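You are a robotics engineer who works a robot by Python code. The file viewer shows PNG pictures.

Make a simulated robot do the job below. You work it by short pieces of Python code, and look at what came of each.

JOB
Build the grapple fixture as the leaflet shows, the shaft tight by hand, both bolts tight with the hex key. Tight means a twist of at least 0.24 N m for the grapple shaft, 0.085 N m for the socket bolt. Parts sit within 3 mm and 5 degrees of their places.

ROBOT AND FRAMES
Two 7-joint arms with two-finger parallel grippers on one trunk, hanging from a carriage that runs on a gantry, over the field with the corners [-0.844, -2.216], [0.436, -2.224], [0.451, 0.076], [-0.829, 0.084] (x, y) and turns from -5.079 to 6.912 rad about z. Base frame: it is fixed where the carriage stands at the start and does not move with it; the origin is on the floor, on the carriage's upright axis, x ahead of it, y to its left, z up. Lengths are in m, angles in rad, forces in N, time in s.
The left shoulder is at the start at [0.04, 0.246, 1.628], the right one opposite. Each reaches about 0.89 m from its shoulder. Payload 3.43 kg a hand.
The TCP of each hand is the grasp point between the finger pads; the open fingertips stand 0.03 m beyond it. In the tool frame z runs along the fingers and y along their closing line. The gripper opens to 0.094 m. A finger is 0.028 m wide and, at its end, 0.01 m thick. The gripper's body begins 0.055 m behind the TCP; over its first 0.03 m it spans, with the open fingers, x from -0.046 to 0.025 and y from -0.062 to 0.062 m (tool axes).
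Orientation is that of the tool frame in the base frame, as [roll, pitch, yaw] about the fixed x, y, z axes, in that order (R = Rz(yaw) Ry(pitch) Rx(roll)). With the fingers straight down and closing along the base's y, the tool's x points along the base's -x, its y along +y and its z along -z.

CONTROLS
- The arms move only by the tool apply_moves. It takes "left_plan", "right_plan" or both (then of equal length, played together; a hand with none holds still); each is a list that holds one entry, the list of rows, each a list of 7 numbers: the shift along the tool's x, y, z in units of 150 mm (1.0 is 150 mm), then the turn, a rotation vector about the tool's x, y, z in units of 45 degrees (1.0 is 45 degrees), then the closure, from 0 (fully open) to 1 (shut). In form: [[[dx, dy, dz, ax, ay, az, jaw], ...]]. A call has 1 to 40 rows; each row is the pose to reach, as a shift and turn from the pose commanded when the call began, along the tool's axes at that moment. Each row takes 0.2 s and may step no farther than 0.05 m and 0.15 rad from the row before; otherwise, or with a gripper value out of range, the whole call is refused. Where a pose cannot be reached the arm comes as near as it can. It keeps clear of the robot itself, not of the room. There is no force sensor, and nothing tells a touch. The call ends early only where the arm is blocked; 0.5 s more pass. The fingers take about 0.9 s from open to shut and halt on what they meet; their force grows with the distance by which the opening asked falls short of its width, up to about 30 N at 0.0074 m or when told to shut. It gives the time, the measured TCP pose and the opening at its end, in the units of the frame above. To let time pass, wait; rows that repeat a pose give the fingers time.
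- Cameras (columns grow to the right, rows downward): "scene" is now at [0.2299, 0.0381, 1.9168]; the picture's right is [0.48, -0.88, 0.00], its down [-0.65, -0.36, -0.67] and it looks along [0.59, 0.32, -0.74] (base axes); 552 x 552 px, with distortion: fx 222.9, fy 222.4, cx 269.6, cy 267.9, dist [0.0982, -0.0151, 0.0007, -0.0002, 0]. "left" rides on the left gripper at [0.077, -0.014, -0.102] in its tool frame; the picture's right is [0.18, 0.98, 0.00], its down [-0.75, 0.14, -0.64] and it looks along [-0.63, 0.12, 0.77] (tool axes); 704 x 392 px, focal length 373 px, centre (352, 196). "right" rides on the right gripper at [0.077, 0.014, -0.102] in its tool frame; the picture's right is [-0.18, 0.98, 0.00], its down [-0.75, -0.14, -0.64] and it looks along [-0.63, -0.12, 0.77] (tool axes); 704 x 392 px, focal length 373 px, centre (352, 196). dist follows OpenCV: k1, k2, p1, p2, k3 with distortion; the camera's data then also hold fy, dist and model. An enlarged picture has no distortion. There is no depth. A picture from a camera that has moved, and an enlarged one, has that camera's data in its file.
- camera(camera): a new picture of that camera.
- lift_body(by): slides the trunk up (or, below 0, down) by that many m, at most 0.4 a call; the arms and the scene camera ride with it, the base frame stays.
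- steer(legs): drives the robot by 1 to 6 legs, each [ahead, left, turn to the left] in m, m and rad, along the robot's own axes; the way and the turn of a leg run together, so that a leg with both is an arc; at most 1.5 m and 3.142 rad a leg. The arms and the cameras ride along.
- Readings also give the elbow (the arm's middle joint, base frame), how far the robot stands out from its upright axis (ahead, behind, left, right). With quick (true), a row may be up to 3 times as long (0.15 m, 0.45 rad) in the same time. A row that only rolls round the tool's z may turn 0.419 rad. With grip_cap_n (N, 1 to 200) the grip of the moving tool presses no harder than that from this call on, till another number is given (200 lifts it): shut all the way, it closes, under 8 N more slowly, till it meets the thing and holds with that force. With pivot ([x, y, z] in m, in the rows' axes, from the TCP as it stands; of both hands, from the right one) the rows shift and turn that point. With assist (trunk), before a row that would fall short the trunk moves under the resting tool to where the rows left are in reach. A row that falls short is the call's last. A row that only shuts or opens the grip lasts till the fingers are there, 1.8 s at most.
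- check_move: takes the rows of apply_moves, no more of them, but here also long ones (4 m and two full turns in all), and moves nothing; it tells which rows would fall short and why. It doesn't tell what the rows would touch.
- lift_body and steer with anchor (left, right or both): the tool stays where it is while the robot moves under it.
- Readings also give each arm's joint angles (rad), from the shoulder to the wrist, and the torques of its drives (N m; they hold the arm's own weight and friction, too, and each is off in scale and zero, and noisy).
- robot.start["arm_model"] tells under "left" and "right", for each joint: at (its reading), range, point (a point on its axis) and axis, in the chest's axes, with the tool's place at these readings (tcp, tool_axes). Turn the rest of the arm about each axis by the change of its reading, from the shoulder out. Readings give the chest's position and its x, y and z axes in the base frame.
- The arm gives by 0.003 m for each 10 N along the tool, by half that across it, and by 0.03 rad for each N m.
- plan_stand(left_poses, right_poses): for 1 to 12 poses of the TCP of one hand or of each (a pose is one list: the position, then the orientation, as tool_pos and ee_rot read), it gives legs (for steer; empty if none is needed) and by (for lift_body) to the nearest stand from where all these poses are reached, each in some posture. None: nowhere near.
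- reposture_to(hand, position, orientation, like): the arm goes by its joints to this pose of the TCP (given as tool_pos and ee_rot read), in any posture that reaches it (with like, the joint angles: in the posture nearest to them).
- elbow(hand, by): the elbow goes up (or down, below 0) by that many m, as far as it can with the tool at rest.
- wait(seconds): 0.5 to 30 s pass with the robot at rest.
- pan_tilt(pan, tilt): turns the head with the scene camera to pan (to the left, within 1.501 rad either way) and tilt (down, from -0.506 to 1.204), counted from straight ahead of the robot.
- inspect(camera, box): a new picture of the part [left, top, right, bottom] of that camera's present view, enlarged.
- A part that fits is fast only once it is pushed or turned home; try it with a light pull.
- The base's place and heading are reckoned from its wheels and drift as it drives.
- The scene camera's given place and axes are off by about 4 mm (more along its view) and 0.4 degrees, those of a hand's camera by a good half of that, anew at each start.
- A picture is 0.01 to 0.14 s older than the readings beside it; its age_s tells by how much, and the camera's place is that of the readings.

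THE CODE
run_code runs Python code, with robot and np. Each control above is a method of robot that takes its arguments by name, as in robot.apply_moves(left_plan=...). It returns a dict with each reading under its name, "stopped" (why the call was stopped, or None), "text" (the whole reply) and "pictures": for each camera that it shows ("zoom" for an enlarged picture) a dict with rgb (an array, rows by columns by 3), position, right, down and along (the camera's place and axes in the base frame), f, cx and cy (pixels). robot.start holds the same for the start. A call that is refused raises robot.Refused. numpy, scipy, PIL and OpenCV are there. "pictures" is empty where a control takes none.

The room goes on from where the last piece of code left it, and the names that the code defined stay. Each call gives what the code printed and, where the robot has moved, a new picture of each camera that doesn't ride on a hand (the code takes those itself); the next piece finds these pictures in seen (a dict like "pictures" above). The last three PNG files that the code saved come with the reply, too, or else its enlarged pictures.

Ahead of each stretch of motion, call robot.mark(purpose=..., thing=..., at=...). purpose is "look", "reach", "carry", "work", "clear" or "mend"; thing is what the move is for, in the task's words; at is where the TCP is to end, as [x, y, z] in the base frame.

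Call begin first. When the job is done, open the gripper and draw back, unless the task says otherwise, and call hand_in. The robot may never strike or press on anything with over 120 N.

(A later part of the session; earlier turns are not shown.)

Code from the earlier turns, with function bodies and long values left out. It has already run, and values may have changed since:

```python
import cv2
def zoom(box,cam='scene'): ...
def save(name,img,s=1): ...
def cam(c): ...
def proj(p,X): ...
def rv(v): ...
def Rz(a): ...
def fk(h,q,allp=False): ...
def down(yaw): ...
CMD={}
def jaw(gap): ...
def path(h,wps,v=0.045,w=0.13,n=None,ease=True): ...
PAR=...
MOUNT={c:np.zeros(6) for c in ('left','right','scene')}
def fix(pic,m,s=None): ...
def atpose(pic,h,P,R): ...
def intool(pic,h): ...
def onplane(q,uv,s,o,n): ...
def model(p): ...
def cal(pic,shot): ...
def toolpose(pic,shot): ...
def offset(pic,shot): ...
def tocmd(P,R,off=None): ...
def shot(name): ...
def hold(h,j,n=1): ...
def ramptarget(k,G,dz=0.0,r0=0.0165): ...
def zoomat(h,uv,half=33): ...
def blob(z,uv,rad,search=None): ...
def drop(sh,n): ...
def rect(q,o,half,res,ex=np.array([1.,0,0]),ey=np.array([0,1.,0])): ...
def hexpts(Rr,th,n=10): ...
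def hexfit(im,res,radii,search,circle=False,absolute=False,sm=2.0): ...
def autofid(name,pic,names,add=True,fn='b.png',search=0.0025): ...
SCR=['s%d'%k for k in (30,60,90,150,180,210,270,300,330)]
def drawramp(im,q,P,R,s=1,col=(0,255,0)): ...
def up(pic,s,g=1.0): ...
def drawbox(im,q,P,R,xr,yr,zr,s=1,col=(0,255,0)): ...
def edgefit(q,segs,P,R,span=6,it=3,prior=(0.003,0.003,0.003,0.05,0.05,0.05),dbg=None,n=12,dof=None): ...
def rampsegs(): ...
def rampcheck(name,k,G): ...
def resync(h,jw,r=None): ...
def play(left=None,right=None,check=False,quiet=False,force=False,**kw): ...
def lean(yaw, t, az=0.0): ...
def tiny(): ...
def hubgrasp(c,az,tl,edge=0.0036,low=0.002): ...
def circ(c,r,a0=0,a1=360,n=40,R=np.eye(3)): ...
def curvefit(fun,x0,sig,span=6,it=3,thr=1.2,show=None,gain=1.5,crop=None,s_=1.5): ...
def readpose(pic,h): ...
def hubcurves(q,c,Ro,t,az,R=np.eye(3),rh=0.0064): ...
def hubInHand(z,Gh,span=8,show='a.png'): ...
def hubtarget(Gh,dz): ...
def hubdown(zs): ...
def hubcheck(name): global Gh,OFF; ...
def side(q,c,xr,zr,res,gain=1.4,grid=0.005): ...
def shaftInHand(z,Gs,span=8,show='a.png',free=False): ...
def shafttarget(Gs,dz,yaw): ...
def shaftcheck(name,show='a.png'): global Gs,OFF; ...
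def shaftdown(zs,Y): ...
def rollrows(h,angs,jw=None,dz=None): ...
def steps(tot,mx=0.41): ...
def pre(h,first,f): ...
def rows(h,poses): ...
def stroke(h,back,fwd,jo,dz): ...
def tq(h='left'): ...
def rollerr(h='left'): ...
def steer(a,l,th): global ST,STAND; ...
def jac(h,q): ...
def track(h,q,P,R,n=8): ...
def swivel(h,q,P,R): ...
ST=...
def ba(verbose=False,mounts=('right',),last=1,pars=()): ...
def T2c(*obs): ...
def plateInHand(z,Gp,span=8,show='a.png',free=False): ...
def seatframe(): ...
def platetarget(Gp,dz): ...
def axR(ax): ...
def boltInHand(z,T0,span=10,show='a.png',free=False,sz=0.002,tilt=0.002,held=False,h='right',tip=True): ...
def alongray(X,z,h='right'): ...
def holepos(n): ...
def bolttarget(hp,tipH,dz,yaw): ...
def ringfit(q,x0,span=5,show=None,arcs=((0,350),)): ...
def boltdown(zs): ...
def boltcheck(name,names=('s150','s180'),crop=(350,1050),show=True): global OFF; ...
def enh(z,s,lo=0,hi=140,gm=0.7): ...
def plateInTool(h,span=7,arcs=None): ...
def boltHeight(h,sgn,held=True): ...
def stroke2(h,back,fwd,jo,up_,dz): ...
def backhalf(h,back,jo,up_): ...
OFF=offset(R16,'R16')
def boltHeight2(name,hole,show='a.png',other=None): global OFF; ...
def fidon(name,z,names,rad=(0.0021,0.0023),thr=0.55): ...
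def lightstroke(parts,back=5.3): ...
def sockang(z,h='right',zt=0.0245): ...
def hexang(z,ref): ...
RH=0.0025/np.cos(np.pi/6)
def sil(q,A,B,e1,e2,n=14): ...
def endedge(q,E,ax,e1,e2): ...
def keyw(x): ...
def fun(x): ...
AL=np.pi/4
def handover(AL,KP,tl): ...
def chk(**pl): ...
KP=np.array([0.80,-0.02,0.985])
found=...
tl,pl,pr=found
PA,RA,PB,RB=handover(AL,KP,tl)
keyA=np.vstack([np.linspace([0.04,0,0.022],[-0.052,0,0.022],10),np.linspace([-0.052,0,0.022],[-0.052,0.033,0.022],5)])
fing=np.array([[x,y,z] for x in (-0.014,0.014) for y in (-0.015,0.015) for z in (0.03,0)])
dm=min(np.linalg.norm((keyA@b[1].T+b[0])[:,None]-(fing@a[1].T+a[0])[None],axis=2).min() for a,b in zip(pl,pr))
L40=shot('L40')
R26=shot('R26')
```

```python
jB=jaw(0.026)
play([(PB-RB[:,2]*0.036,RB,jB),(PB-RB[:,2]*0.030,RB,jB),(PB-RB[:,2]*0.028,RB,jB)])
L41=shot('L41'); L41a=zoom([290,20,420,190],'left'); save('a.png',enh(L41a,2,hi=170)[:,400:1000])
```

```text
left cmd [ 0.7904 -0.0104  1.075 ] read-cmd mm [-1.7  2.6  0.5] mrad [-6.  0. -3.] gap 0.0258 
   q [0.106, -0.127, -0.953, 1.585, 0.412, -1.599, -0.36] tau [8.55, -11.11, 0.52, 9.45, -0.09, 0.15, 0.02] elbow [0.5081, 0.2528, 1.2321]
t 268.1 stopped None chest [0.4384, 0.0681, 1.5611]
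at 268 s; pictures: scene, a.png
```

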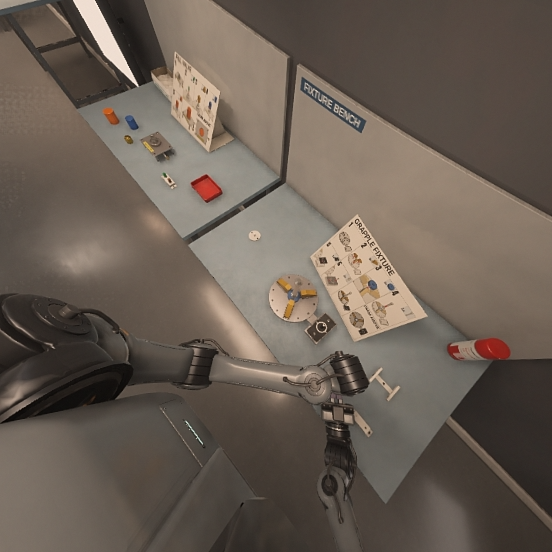

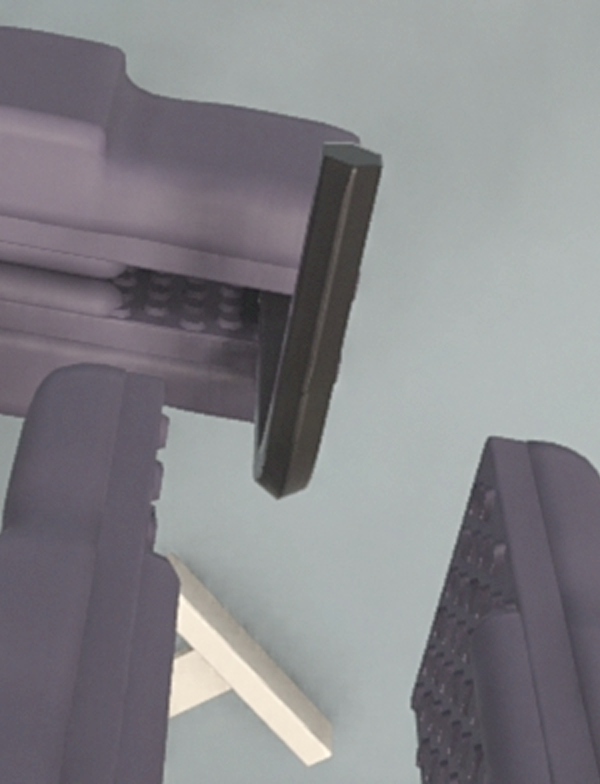

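```python
LA,SA=0.092,0.033
def keycurves(q,C,R,lr=(0.010,0.036),tipend=False,short=True,bend=True,rb=0.0075):
    u,v,w=R[:,2],R[:,0],R[:,1]   # long arm along z, short arm along x
    out=sil(q,C+u*lr[0],C+u*lr[1],v,w,16)
    if short: out+=sil(q,C+v*short_r[0],C+v*(SA-0.002),u,w,14)+[(q,np.linspace(C+v*SA-u*RH+w*0.0003*s,C+v*SA-u*RH/2+w*0.0023*s,5)) for s in (-1,1)]
    if tipend: out+=endedge(q,C+u*LA,u,v,w)
    if bend:
        a=np.radians(np.linspace(20,50,5)); out.append((q,np.array([C+(v+u)*rb-(rb+RH)*(np.sin(t)*u+np.cos(t)*v) for t in a])))
    return out
short_r=[0.010]
qB=intool(L41a,'left'); PBc,RBc,_=CMD['left']; PAc,RAc,_=CMD['right']
C0=RBc.T@(PAc+RAc@[-0.052,0,0.022]-PBc); print(C0*1000)
for nme,uv in (('end top vertex',(753,168)),('bend',(677,498))):
    print(nme,[(onplane(qB,uv,2,[0,0,zz],[0,0,1])*1000).round(1) for zz in (C0[2]-0.0029,C0[2],C0[2]+0.003)])
def fun(x): return keycurves(qB,x[:3],rv(x[3:6]),bend=False)[1:]+keycurves(qB,x[:3],rv(x[3:6]),bend=False)[:1]
im=enh(L41a,2,hi=170)
for _,X in keycurves(qB,C0,np.eye(3)):
    for u in proj(qB,X)*2: cv2.circle(im,(int(u[0]),int(u[1])),1,(0,255,0),-1)
save('a.png',im[100:560,560:900])
```

```text
[ 9.27183218e-15 -1.01916499e-14  3.90000000e+01]
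end top vertex [array([31.7, -1.5, 36.1]), array([30.7, -1.2, 39. ]), array([29.7, -0.9, 42. ])]
bend [array([ 1.2, -2. , 36.1]), array([-0.4, -1.8, 39. ]), array([-2.1, -1.5, 42. ])]
at 268 s; pictures: a.png
```

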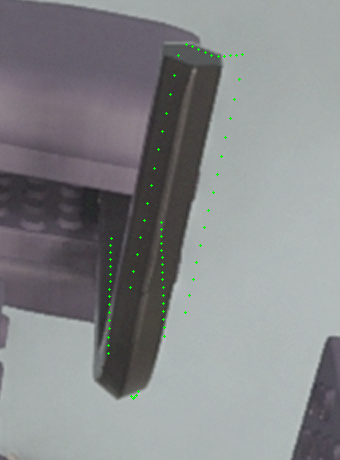

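```python
P0,R0,_=CMD['left']; P1=P0+R0@[-0.0008,-0.0013,0.029]; jB=jaw(0.02)
play([(P0+R0@[-0.0008,-0.0013,z],R0,jB) for z in (0.009,0.021,0.029)])
L42=shot('L42'); L42a=zoom([290,50,420,220],'left'); qB2=intool(L42a,'left')
def fun(x):
    R=rv(x[3:6]); out=[]
    for q,C in ((qB2,x[:3]),(qB,x[:3]+np.array([-0.0008,-0.0013,0.029])+x[7:10])):
        u,v,w=R[:,2],R[:,0],R[:,1]
        out+=sil(q,C+v*0.012,C+v*(x[6]-0.002),u,w,14)+[(q,np.linspace(C+v*x[6]+u*RH*0.9+w*0.0005*s,C+v*x[6]+u*RH*0.55+w*0.0022*s,5)) for s in (-1,1)]
        out+=sil(q,C+u*0.008,C+u*0.033,v,w,14)[:1] if False else [min(sil(q,C+u*0.008,C+u*0.033,v,w,14),key=lambda c:proj(q,c[1])[:,0].mean())]
    return out
x=curvefit(fun,[0,0,0.0115,0,0,0,0.0325,0,0,0],[.002,.002,.002,.01,.01,.03,.001,.0004,.0004,.0004],span=7,it=4,thr=3,show='b.png',s_=1.5,gain=1.8,crop=[(250,20,450,330),(250,20,450,330)]); print((x*1000).round(2))
save('a.png',enh(L42a,2,hi=170)[:,400:1000])
```

```text
left cmd [ 0.7931 -0.0149  1.0464] read-cmd mm [-2.1  2.1  0.4] mrad [-6.  0. -3.] gap 0.0197 
   q [0.087, -0.157, -0.925, 1.492, 0.391, -1.511, -0.368] tau [9.32, -11.31, -0.02, 9.53, -0.12, 0.07, 0.0] elbow [0.5047, 0.2469, 1.2334]
t 269.6 stopped None chest [0.4384, 0.0681, 1.5611]
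n 98 med px 0.28
[ -1.14   1.1   11.62 -23.24  -2.77   6.47  32.76   0.28  -1.22   0.1 ]
at 270 s; pictures: scene, b.png, a.png
```

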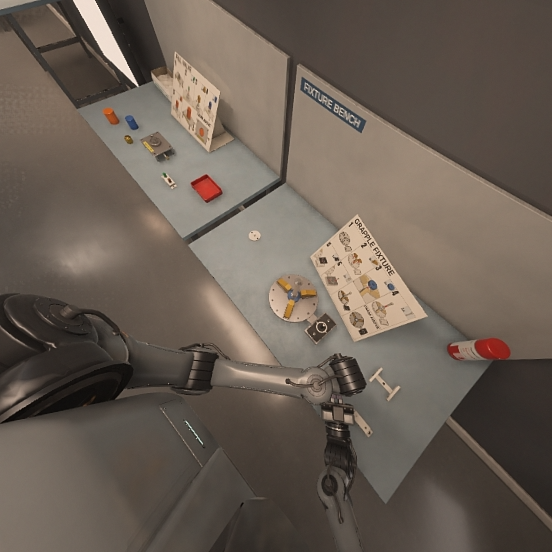

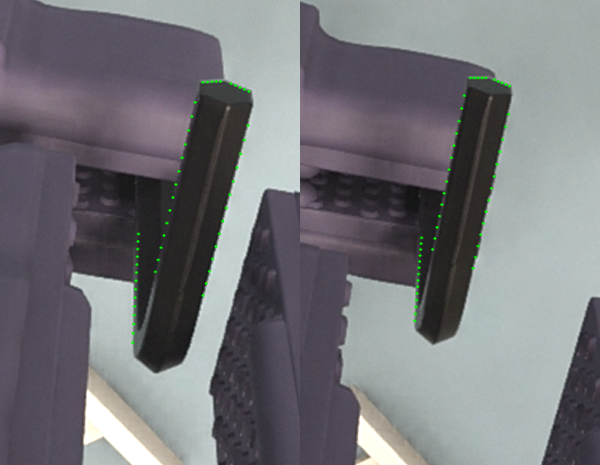

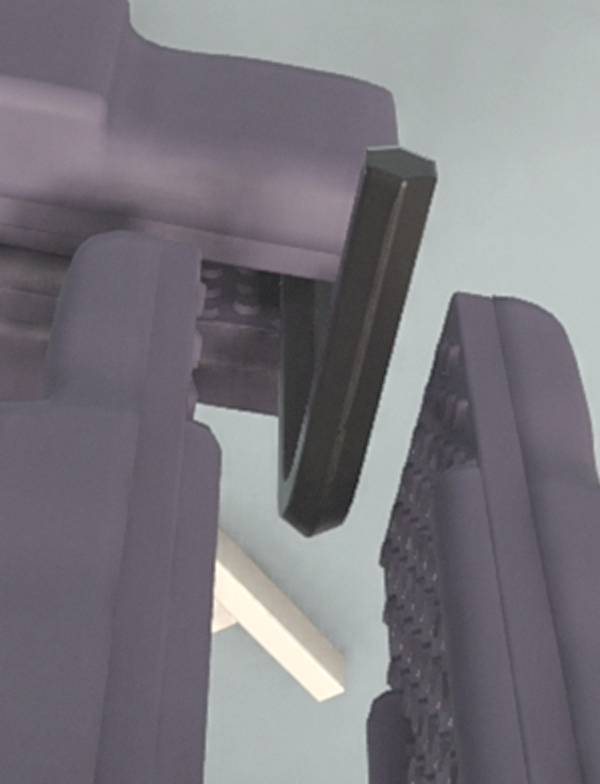

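```python
P0,R0,_=CMD['left']; P1=P0+R0@[-0.001,0.0009,0]
play([(P1,R0,jaw(0.014)),(P1,R0,1.0)],grip_cap_n=28)
HAND={'left':[c.copy() for c in CMD['left'][:2]],'right':[c.copy() for c in CMD['right'][:2]]}
L43=shot('L43'); L43a=zoom([290,20,420,220],'left')
PAc,RAc,_=CMD['right']; jA=jaw(0.022)
robot.mark(purpose='clear',thing='hex key',at=(PAc-RAc[:,2]*0.05).tolist())
play(right=[(PAc,RAc,jA)]+[(PAc-RAc[:,2]*d,RAc,jA) for d in (0.012,0.035,0.05)])
L44=shot('L44'); L44a=zoom([310,20,410,190],'left'); R27=shot('R27'); 
save('a.png',np.hstack([enh(L43a,2,hi=170)[:,500:900],enh(L44a,2,hi=170)[:,500:900]])); save('b.png',R27['rgb'],1.5)
```

```text
left cmd [ 0.7944 -0.015   1.0466] read-cmd mm [-2.6  2.2  1.1] mrad [-6.  0. -3.] gap 0.0046 
   q [0.089, -0.159, -0.922, 1.489, 0.389, -1.51, -0.37] tau [9.14, -10.91, -0.28, 9.44, -0.05, 0.04, 0.04] elbow [0.504, 0.2467, 1.2313]
t 270.3 stopped None chest [0.4384, 0.0682, 1.5611]
right cmd [ 0.7491 -0.0709  0.985 ] read-cmd mm [-1.1  0.8  0.4] mrad [-1.  3.  1.] gap 0.022 
   q [-0.209, 0.632, -1.051, 1.292, 0.689, 0.744, 0.483] tau [0.99, 3.31, 1.11, 5.22, 1.17, 0.9, -0.12] elbow [0.4827, -0.354, 1.271]
t 272.2 stopped None chest [0.4385, 0.0682, 1.5608]
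at 272 s; pictures: scene, a.png, b.png
```

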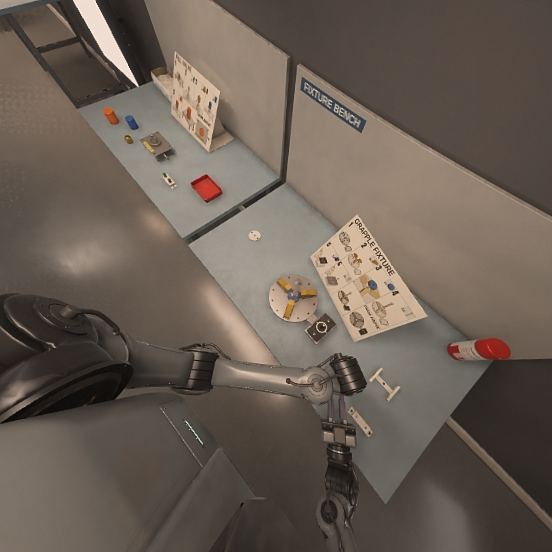

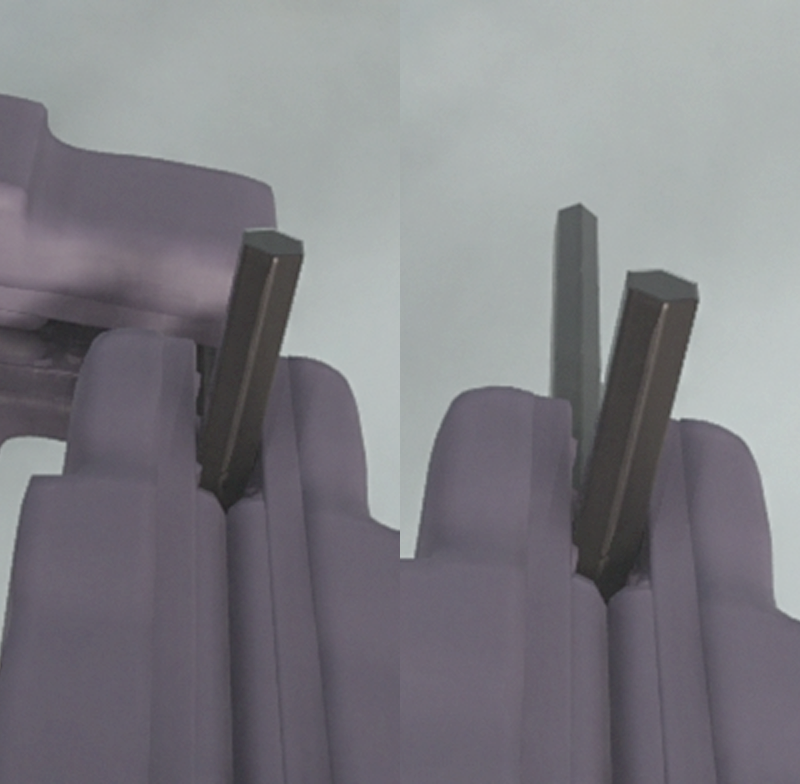

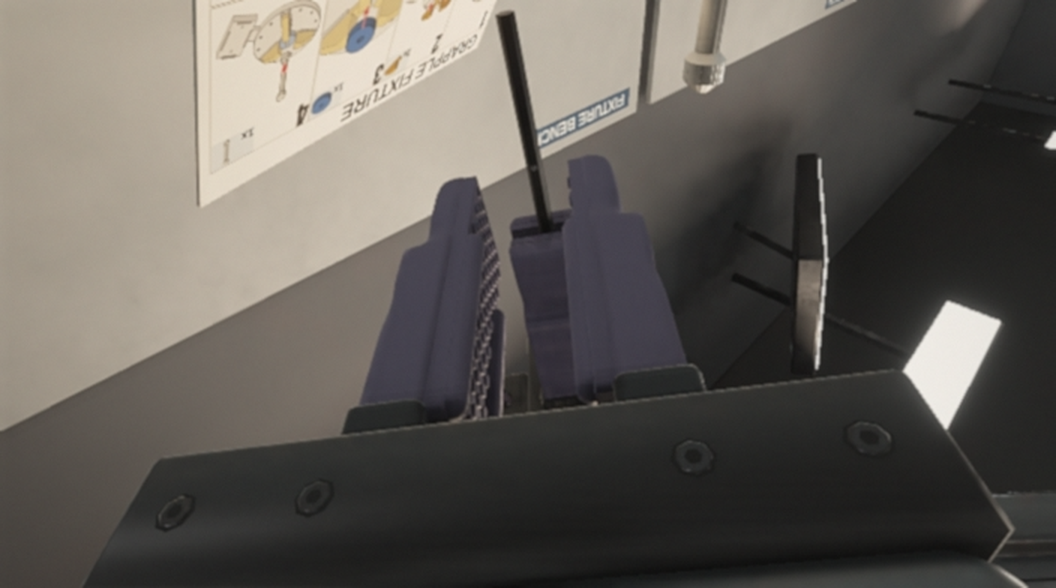

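```python
R27a=zoom([300,0,420,170],'right'); Lt=zoomat('left',proj(intool(L44,'left'),[0,0,0.085])[0])
PBc,RBc,_=CMD['left']; PAc,RAc,_=CMD['right']
qR=fix(atpose(R27a,'right',RBc.T@(PAc-PBc),RBc.T@RAc),MOUNT['right']); qL=intool(L44a,'left'); qT=intool(Lt,'left')
def tipV(q,E,v,w): return [(q,np.linspace(E+v*RH*0.9+w*0.0005*s,E+v*RH*0.55+w*0.0022*s,5)) for s in (-1,1)]
def fun(x):
    R=rv(x[3:6]); C=x[:3]; u,v,w=R[:,2],R[:,0],R[:,1]; la,sa=x[6],x[7]
    out=sil(qL,C+v*0.016,C+v*(sa-0.002),u,w,14)+tipV(qL,C+v*sa,u,w)
    out+=sil(qT,C+u*0.058,C+u*(la-0.002),v,w,20)+tipV(qT,C+u*la,v,w)
    R2_=rv(x[11:14]); C2=C+x[8:11]; u2,v2,w2=R2_@u,R2_@v,R2_@w
    out+=sil(qR,C2+u2*0.028,C2+u2*(la-0.002),v2,w2,24)+endedge(qR,C2+u2*la,u2,v2,w2)
    out+=[(qR,np.linspace([-0.009,-0.0053,0.030],[0.009,-0.0053,0.030],3)[:2]@R2_.T+x[8:11])][:0]
    return out
x=curvefit(fun,[0,0,0.0116,0,0,0,0.092,0.0327,0,0,0,0,0,0],[.001,.0003,.001,.02,.01,.03,.0007,.0005,.002,.002,.002,.004,.004,.004],span=12,it=5,thr=3,show='a.png',s_=1.4,gain=1.5,crop=[(280,60,440,330),(280,0,440,392),(260,0,460,392)])
print((x*1000).round(2)); KR=rv(x[3:6]); KC=x[:3]; KT=KC+KR[:,2]*x[6]; print('tip',KT*1000); LA=x[6]; SA=x[7]
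```

```text
n 140 med px 0.15
[-4.600e-01  1.300e-01  1.340e+01 -3.010e+00  3.690e+00  3.090e+00
  9.197e+01  3.241e+01  1.470e+00  5.720e+00 -4.650e+00 -4.700e-01
 -1.150e+00 -9.000e-02]
tip [ -0.1240098    0.40899486 105.36632595]
at 272 s; pictures: a.png
```

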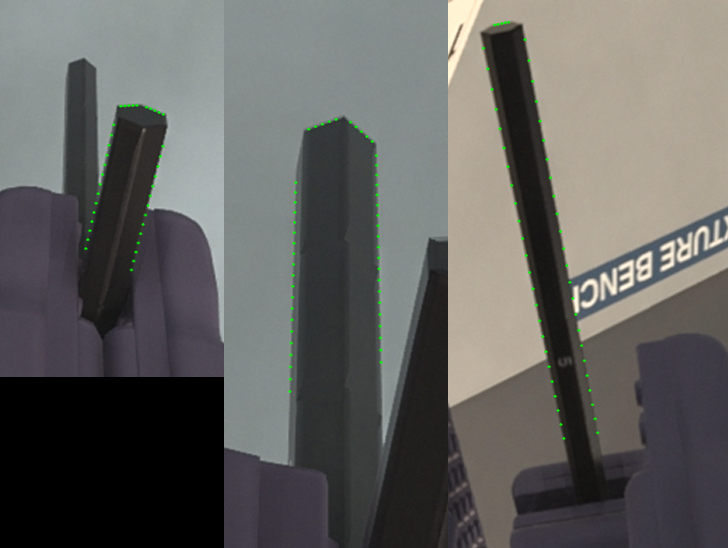

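```python
KT=np.array([0.0004,0.0003,0.1039]); KC=np.array([0.0001,0.0001,0.0119])
def headtop(n): return holepos(n)+[-0.0002,-0.0002,0.0063]
OFFL=(np.array([-0.0005,0.0,0.0]),rv([-0.003,0,-0.002]))
def keytarget(T,dz,yaw):
    ax=(KT-KC)/np.linalg.norm(KT-KC); R=down(yaw)@rv(np.cross(ax,[0,0,1.])); return T+[0,0,dz]-R@KT,R
YK=0.9
P,R=tocmd(*keytarget(headtop('hN'),0.012,YK),off=OFFL); P0,R0,_=CMD['left']
pl=path('left',[([0.825,0.035,1.045],lean(-0.25,0.08,-0.78),None),([0.855,0.09,1.025],down(0.5),None),(P,R,None)],w=0.14)
print([(p+r@KT).round(3) for p,r,_ in pl[::2]])
robot.mark(purpose='carry',thing='hex key',at=(P-[0,0,0.015]).tolist())
play(pl)
def keyview(name,n,show='a.png'):
    global OFF
    pic=shot(name); autofid(name,pic,SCR,fn=None); ba(mounts=()); OFF=offset(pic,name)
    q=cal(pic,name); z=zoomat('left',proj(q,headtop(n))[0]+[0,4]); q=cal(z,name)
    res=0.00003; im=rect(q,headtop(n),0.008,res)
    return pic,z,q,im
L45,z,q,im=keyview('L45','hN')
save('a.png',np.hstack([enh(z,1.5,hi=200)[:534,300:760],enh({'rgb':im},1,hi=200)[:534]][::1] if False else [enh(z,1.5,hi=200)[:535,300:760],enh({'rgb':im},1,hi=200)[:535]])); save('b.png',L45['rgb'],1.3)
```

```text
[array([ 0.809, -0.017,  0.944]), array([0.823, 0.011, 0.943]), array([0.833, 0.036, 0.941]), array([0.843, 0.059, 0.936]), array([0.851, 0.08 , 0.927]), array([0.858, 0.097, 0.915]), array([0.865, 0.11 , 0.898])]
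left cmd [0.8658 0.1118 0.9985] read-cmd mm [-2.3  1.4  1.4] mrad [-7. -3. -5.] gap 0.0046 
   q [0.178, -0.154, -0.611, 1.292, 0.412, -1.513, 0.995] tau [12.22, -7.97, -0.25, 9.24, 0.0, 0.02, -0.05] elbow [0.5405, 0.2587, 1.2355]
t 276.1 stopped None chest [0.4384, 0.0682, 1.5612]
s30 0.29 [-1.75 -2.05  2.3 ] | s60 0.9 [-1.3 -0.8  2.3] | s90 0.93 [-1.05 -0.95  2.2 ] | s150 0.86 [-0.9  -0.75  2.3 ] | s180 0.15 [ 2.5 -2.   2.2] | s210 0.36 [ 2.25 -0.9   2.2 ] | s270 0.19 [ 0.45 -2.45  2.3 ] | s300 0.21 [2.35 2.2  2.3 ] | s330 0.22 [ 2.5  -1.85  2.2 ] | 
true-cmd [-0.   0.5  0.4] [-3.3 -1.  -4.2]
at 276 s; pictures: scene, a.png, b.png
```

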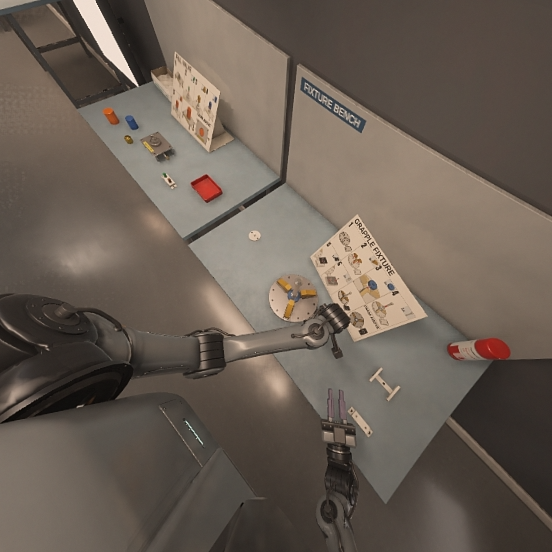

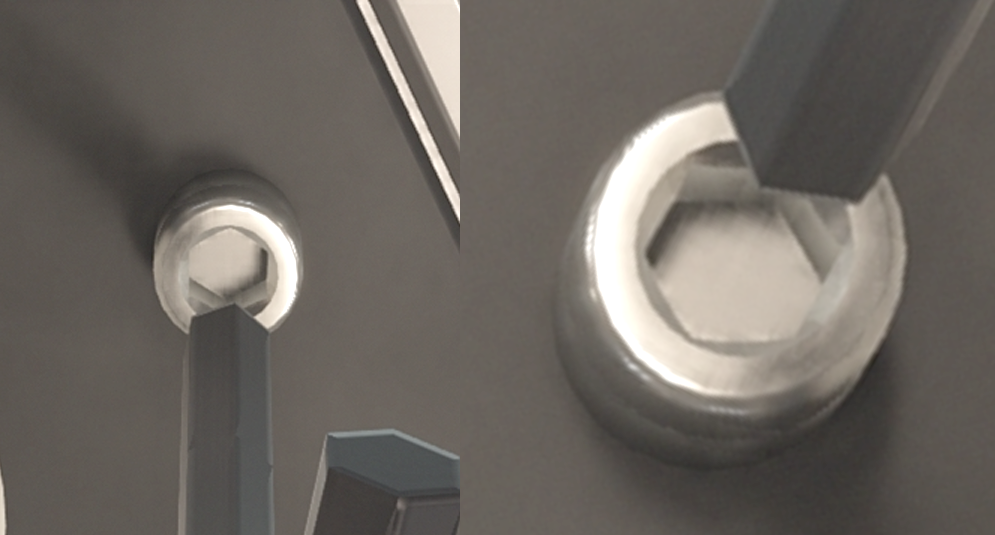

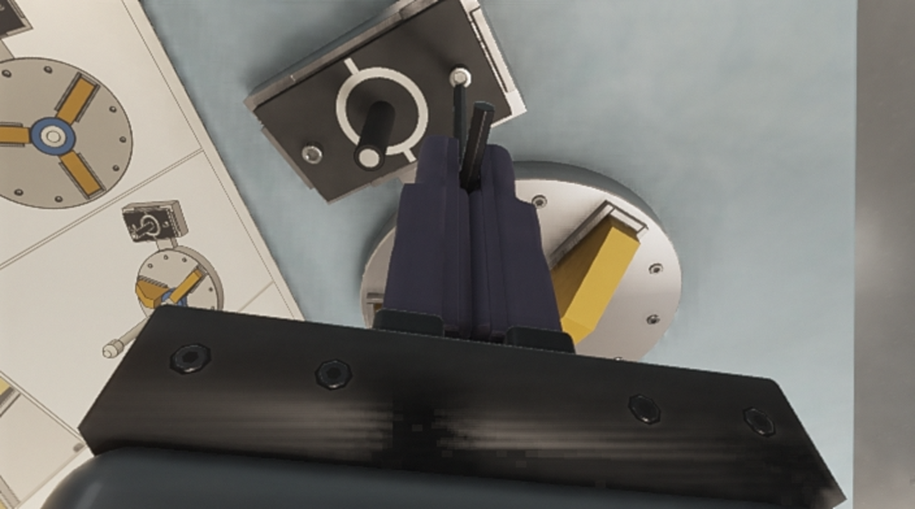

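```python
def headtop(n): return model(PAR)[n]*[1,1,0]+[0,0,PAR['H']+0.020+0.0138]
YK=np.radians(59.0)
def keydown(n,zs,Y,d=(0,0,0)): return [tocmd(*keytarget(headtop(n)+d,z,Y))+(1.0,) for z in zs]
pl=keydown('hN',[0.006,0.003,0.0015],YK); pl[0]=keydown('hN',[0.007],YK-0.03)[0]
play(pl)
def keyshow(name,n):
    pic,z,q,im=keyview(name,n); Pt,Rt=toolpose(pic,name)
    print('tip rel head',((Pt+Rt@KT-headtop(n))*1000).round(2),'yaw',np.degrees(np.arctan2(-Rt[1,0],-Rt[0,0])).round(1))
    a=enh(z,2.5,hi=220); 
    for u in proj(q,np.vstack([circ(headtop(n)-[0,0,0.0003],0.0049,0,350,36)]))*2.5: cv2.circle(a,(int(u[0]),int(u[1])),1,(255,0,0),-1)
    qt=intool(z,'left')
    for u in proj(qt,np.array([KT+RH*np.array([np.cos(k*np.pi/3),np.sin(k*np.pi/3),0]) for k in range(6)]))*2.5: cv2.circle(a,(int(u[0]),int(u[1])),2,(0,255,0),-1)
    save('a.png',a[230:700,660:1100]); return pic,z
pic,z=keyshow('L46','hN')
```

```text
left cmd [0.8656 0.1115 0.9889] read-cmd mm [-1.7  1.1  1.3] mrad [-4. -4. -4.] gap 0.0046 
   q [0.18, -0.157, -0.602, 1.262, 0.372, -1.489, 1.159] tau [12.75, -8.73, 0.0, 9.21, -0.11, -0.04, -0.05] elbow [0.5417, 0.2588, 1.2373]
t 277.3 stopped None chest [0.4384, 0.0681, 1.5611]
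s30 0.21 [ 2.1 -0.3  2.3] | s60 0.88 [-1.05  0.95  2.3 ] | s90 0.92 [-0.9   0.75  2.2 ] | s150 0.16 [1.8 1.8 2.4] | s180 0.15 [-1.3  -0.95  2.2 ] | s210 0.94 [-0.95  1.    2.3 ] | s270 0.19 [-2.5  -1.25  2.3 ] | s300 0.19 [0.5  0.15 2.4 ] | s330 0.23 [2.5 0.7 2.2] | 
true-cmd [ 0.4 -0.2  1.1] [-2.8 -0.9 -3.2]
tip rel head [ 0.45 -0.69  2.24] yaw 59.1
at 277 s; pictures: scene, a.png
```

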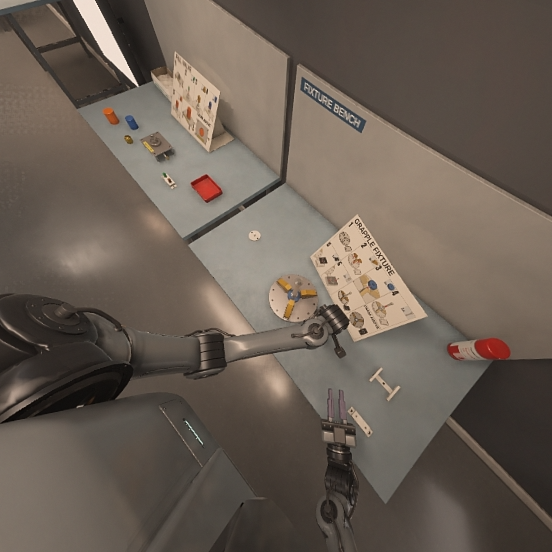

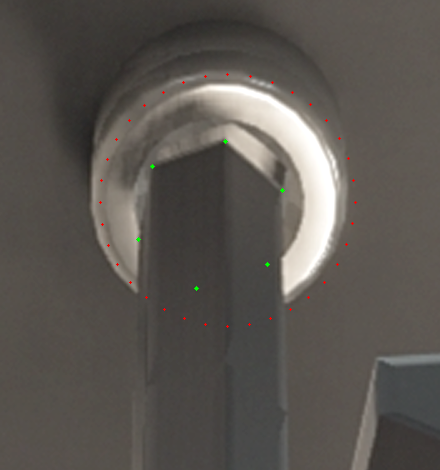

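```python
DN=np.array([0.00028,-0.00017,0])
robot.mark(purpose='work',thing='socket bolt',at=keydown('hN',[-0.003],YK)[0][0].tolist())
play(keydown('hN',[0.001,-0.0005,-0.002,-0.003],YK,DN))
pic,z=keyshow('L47','hN')
```

```text
left cmd [0.8654 0.112  0.9837] read-cmd mm [-0.8 -0.1  2.5] mrad [-5. -5. -4.] gap 0.0046 
   q [0.178, -0.162, -0.593, 1.246, 0.367, -1.471, 1.155] tau [12.94, -8.47, -0.36, 8.85, 0.04, 0.01, 0.06] elbow [0.5405, 0.2593, 1.2386]
t 278.4 stopped None chest [0.4384, 0.0681, 1.5611]
s30 0.16 [-2.4 -2.5  2.3] | s60 0.86 [-1.   -0.05  2.3 ] | s90 0.93 [-0.75 -0.2   2.3 ] | s150 0.17 [-2.05 -1.35  2.3 ] | s180 0.16 [-2.1  -1.45  2.4 ] | s210 0.94 [-0.8   0.25  2.3 ] | s270 0.14 [-1.3  2.5  2.3] | s300 0.19 [-0.25 -0.9   2.2 ] | s330 0.24 [1.45 2.05 2.2 ] | 
true-cmd [0.5 0.  1. ] [-2.2 -1.5 -3.3]
tip rel head [ 0.46  0.11 -3.1 ] yaw 59.0
at 278 s; pictures: scene, a.png
```

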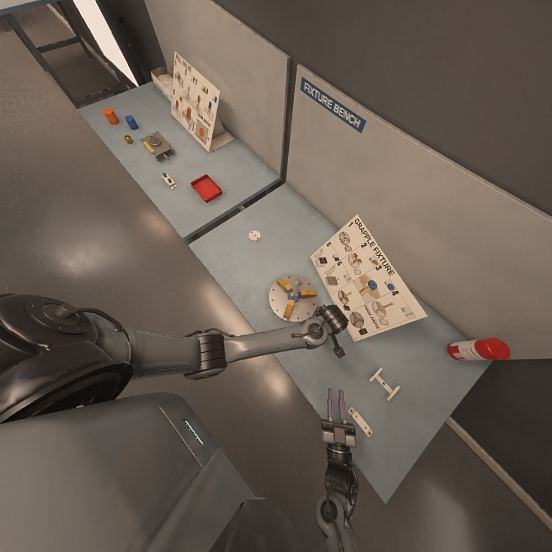

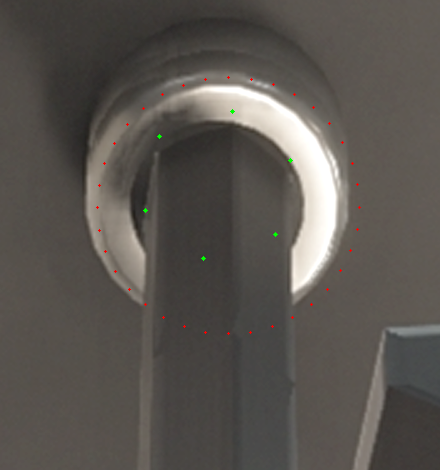

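```python
OFFT=(OFF[0].copy(),OFF[1].copy()); DN=np.array([0.0003,-0.0001,0])
def keypose(n,z,Y,d): return tocmd(*keytarget(headtop(n)+d,z,Y),off=OFFT)+(1.0,)
ZK=-0.0046
play([keypose('hN',-0.004,YK,DN),keypose('hN',ZK,YK,DN)])
pic,z=keyshow('L48','hN')
Yc=YK; TL_=[]
def turn(n,a,d,nrow=None):
    global Yc,ZK
    k=nrow or int(np.ceil(a/0.145)); pl=[]
    for i in range(k):
        Yc-=a/k; ZK-=a/k*0.00016; pl.append(keypose(n,ZK,Yc,d))
    play(pl,quiet=True); TL_.append((YK-Yc,tq()))
    print('turned %.2f'%(YK-Yc),'tq',tq(),'rollerr',rollerr(),'gap',ST['left_finger_gap'],'q5,7',ST['left_joint angles'][4],ST['left_joint angles'][6],'tau',ST['left_joint torques'][:4])
```

```text
left cmd [0.8653 0.1119 0.9822] read-cmd mm [-1.9  2.3  2.4] mrad [-4. -3. -4.] gap 0.0046 
   q [0.178, -0.164, -0.592, 1.241, 0.367, -1.468, 1.155] tau [12.15, -8.22, 0.25, 7.89, -0.14, 0.01, -0.05] elbow [0.5396, 0.2589, 1.2377]
t 278.9 stopped None chest [0.4384, 0.0682, 1.5612]
s30 0.15 [-1.65  1.9   2.3 ] | s60 0.84 [-1.05 -0.3   2.3 ] | s90 0.94 [-0.9  -0.35  2.3 ] | s150 0.19 [-0.15  0.6   2.4 ] | s180 0.13 [-1.2   2.25  2.4 ] | s210 0.94 [-1.   0.1  2.3] | s270 0.2 [1.15 2.3  2.3 ] | s300 0.16 [-2.5   0.55  2.2 ] | s330 0.19 [ 0.45 -0.55  2.2 ] | 
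true-cmd [0.6 0.1 1.5] [-1.6 -1.9 -3.6]
tip rel head [ 0.42  0.   -4.12] yaw 59.0
at 279 s; pictures: scene, a.png
```

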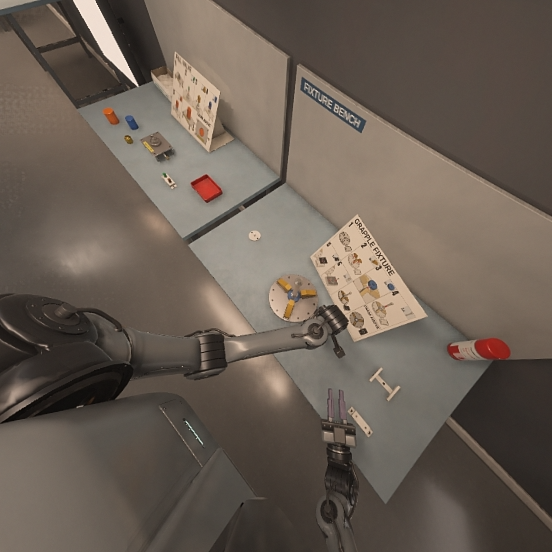

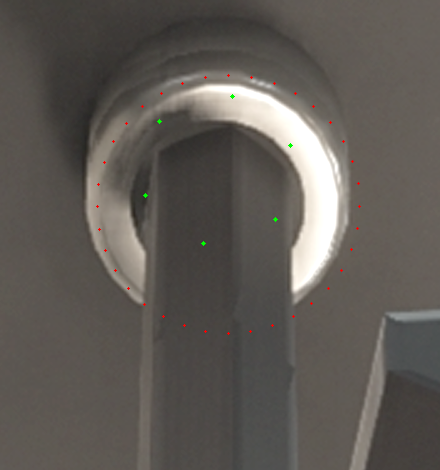

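```python
robot.mark(purpose='work',thing='socket bolt',at=CMD['left'][0].tolist())
while YK-Yc<3.4:
    turn('hN',0.42,DN)
    if tq()<-0.10: break
pic,z=keyshow('L49','hN')
```

```text
turned 0.42 tq -0.03 rollerr 1.5 gap 0.0046 q5,7 0.162 0.916 tau [11.37, -7.19, -0.29, 8.37]
turned 0.84 tq -0.02 rollerr -1.5 gap 0.0046 q5,7 -0.037 0.681 tau [12.09, -6.51, 0.45, 7.89]
turned 1.26 tq -0.01 rollerr 2.7 gap 0.0046 q5,7 -0.239 0.443 tau [12.45, -7.06, 0.95, 7.63]
turned 1.68 tq -0.03 rollerr 5.7 gap 0.0046 q5,7 -0.445 0.206 tau [12.92, -6.46, 1.07, 7.52]
turned 2.10 tq 0.01 rollerr -2.3 gap 0.0046 q5,7 -0.641 -0.019 tau [13.21, -5.84, 0.78, 7.33]
turned 2.52 tq 0.01 rollerr 0.7 gap 0.0046 q5,7 -0.866 -0.194 tau [13.47, -5.02, 1.58, 7.08]
turned 2.94 tq 0.01 rollerr 0.7 gap 0.0046 q5,7 -1.03 -0.41 tau [14.39, -4.91, 2.05, 7.08]
turned 3.36 tq -0.03 rollerr 3.7 gap 0.0046 q5,7 -1.138 -0.646 tau [15.0, -5.13, 2.7, 7.04]
turned 3.78 tq -0.05 rollerr -4.3 gap 0.0046 q5,7 -1.199 -0.913 tau [15.78, -4.07, 3.39, 6.27]

true-cmd [-0.3  0.4  1. ] [-3.2 -0.9  2. ]
tip rel head [-0.64  0.16 -5.16] yaw -157.3
at 287 s; pictures: scene, a.png
```

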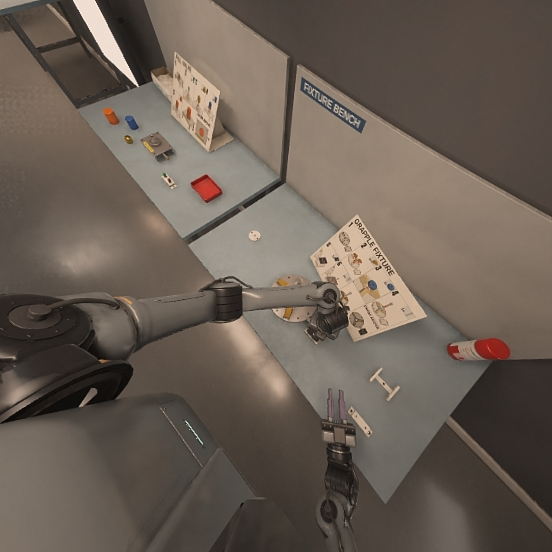

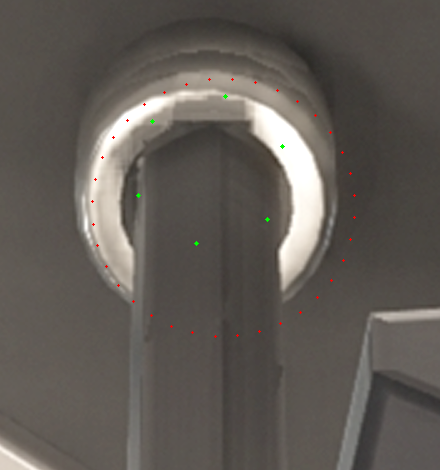

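```python
def armclear(h='left'):
    q=np.array(ST[h+'_joint angles']); p,R,pts=fk(h,q,True); o=np.array(ST['chest position']); W=[o+Rz(0.12)@x for x in pts]
    top=np.array([PAR['bx'],PAR['by'],1.075]); print('elbow',W[3].round(3),'drum',W[4].round(3),'wrist',W[5].round(3),'dist',round(min(np.linalg.norm(x-top) for x in np.linspace(W[3],W[4],20)),3))
armclear()
L49=cam('left'); L49z=z
save('a.png',np.hstack([enh(zz,4,lo=20,hi=160)[420:1000,1130:1640] for zz in (z,)])); save('b.png',L49['rgb'],1.3)
```

```text
elbow [0.649 0.323 1.286] drum [0.883 0.181 1.21 ] wrist [0.865 0.113 1.175] dist 0.171
at 287 s; pictures: a.png, b.png
```

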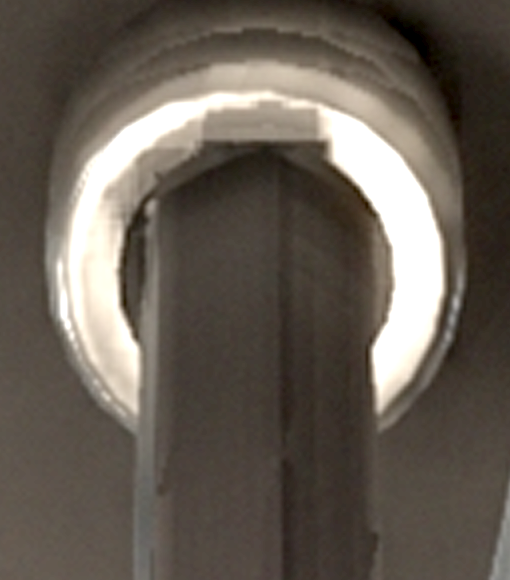

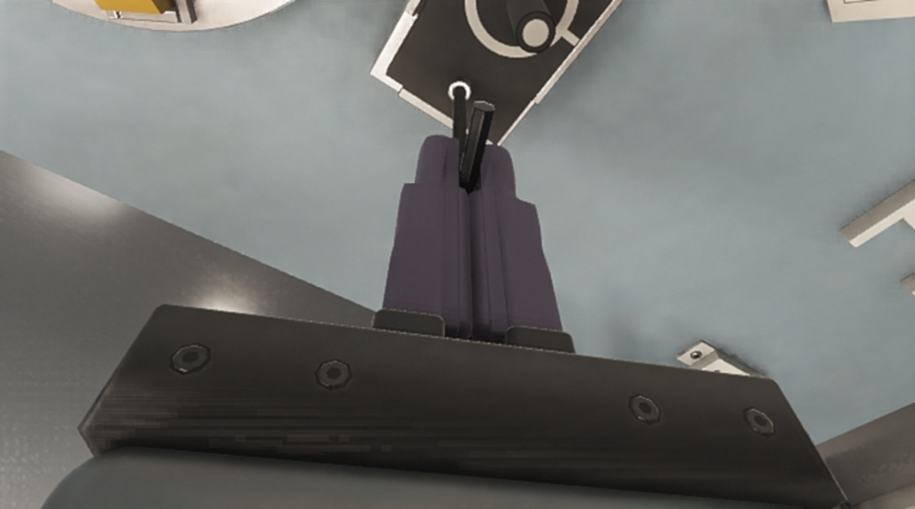

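```python
while ST['left_joint angles'][6]>-2.55:
    turn('hN',0.29,DN)
    if tq()<-0.10: break
armclear()
pic,z=keyshow('L50','hN')
```

```text
turned 4.07 tq -0.12 rollerr -0.3 gap 0.0046 q5,7 -1.22 -1.122 tau [15.58, -3.55, 3.57, 5.78]
elbow [0.661 0.329 1.295] drum [0.888 0.177 1.216] wrist [0.866 0.115 1.175] dist 0.177
s90 0.93 [0.25 0.45 2.3 ] | s150 0.9 [0.25 0.45 2.3 ] | 
true-cmd [-0.   0.   0.7] [-4.5  0.2 -0.2]
tip rel head [-0.46 -0.3  -5.54] yaw -174.0
at 288 s; pictures: scene, a.png
```

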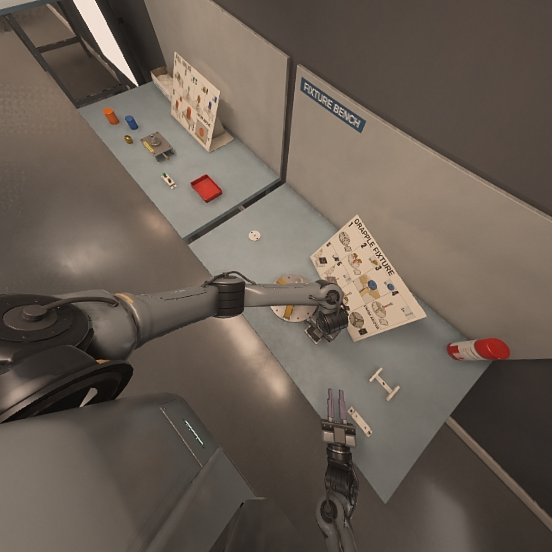

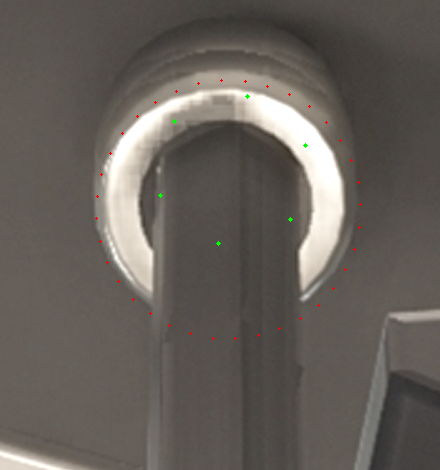

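```python
def twist():
    z=zoom([325,65,415,150],'left'); q=intool(z,'left')
    def fun(x):
        R=rv([0,0,x[0]]); C=KC+[0,x[1],0]; u,v,w=R[:,2],R[:,0],R[:,1]
        return [max(sil(q,C+v*0.017,C+v*0.031,u,w,24),key=lambda c:proj(q,c[1])[:,0].mean())]
    import io,contextlib
    with contextlib.redirect_stdout(io.StringIO()): x=curvefit(fun,[0,0],[.1,1e-6],span=12,it=4,thr=3)
    return round(x[0]*1000,1)
print('twist',twist())
for k in range(3):
    turn('hN',0.2,DN); print('twist',twist())
    if tq()<-0.17: break
tiny()
```

```text
twist -10.4
turned 4.27 tq -0.16 rollerr 2.7 gap 0.0046 q5,7 -1.223 -1.272 tau [15.79, -3.52, 3.77, 5.68]
twist -12.6
turned 4.47 tq -0.11 rollerr -0.3 gap 0.0046 q5,7 -1.227 -1.424 tau [16.76, -3.94, 4.08, 5.35]
twist -16.5
turned 4.67 tq -0.2 rollerr -4.3 gap 0.0046 q5,7 -1.225 -1.578 tau [16.52, -3.25, 4.42, 5.28]
twist -19.3
at 290 s; pictures: scene, t.png
```

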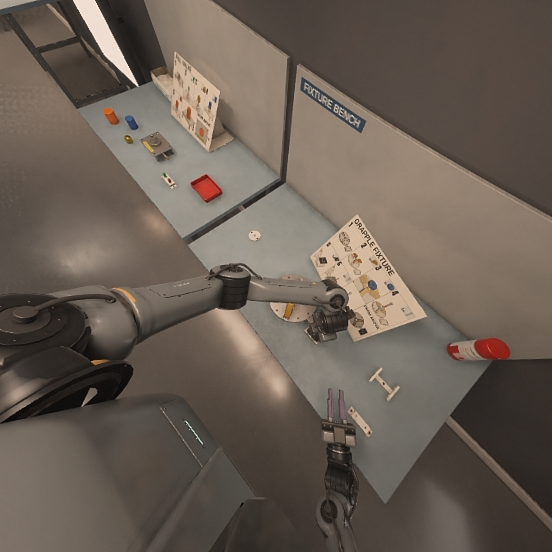

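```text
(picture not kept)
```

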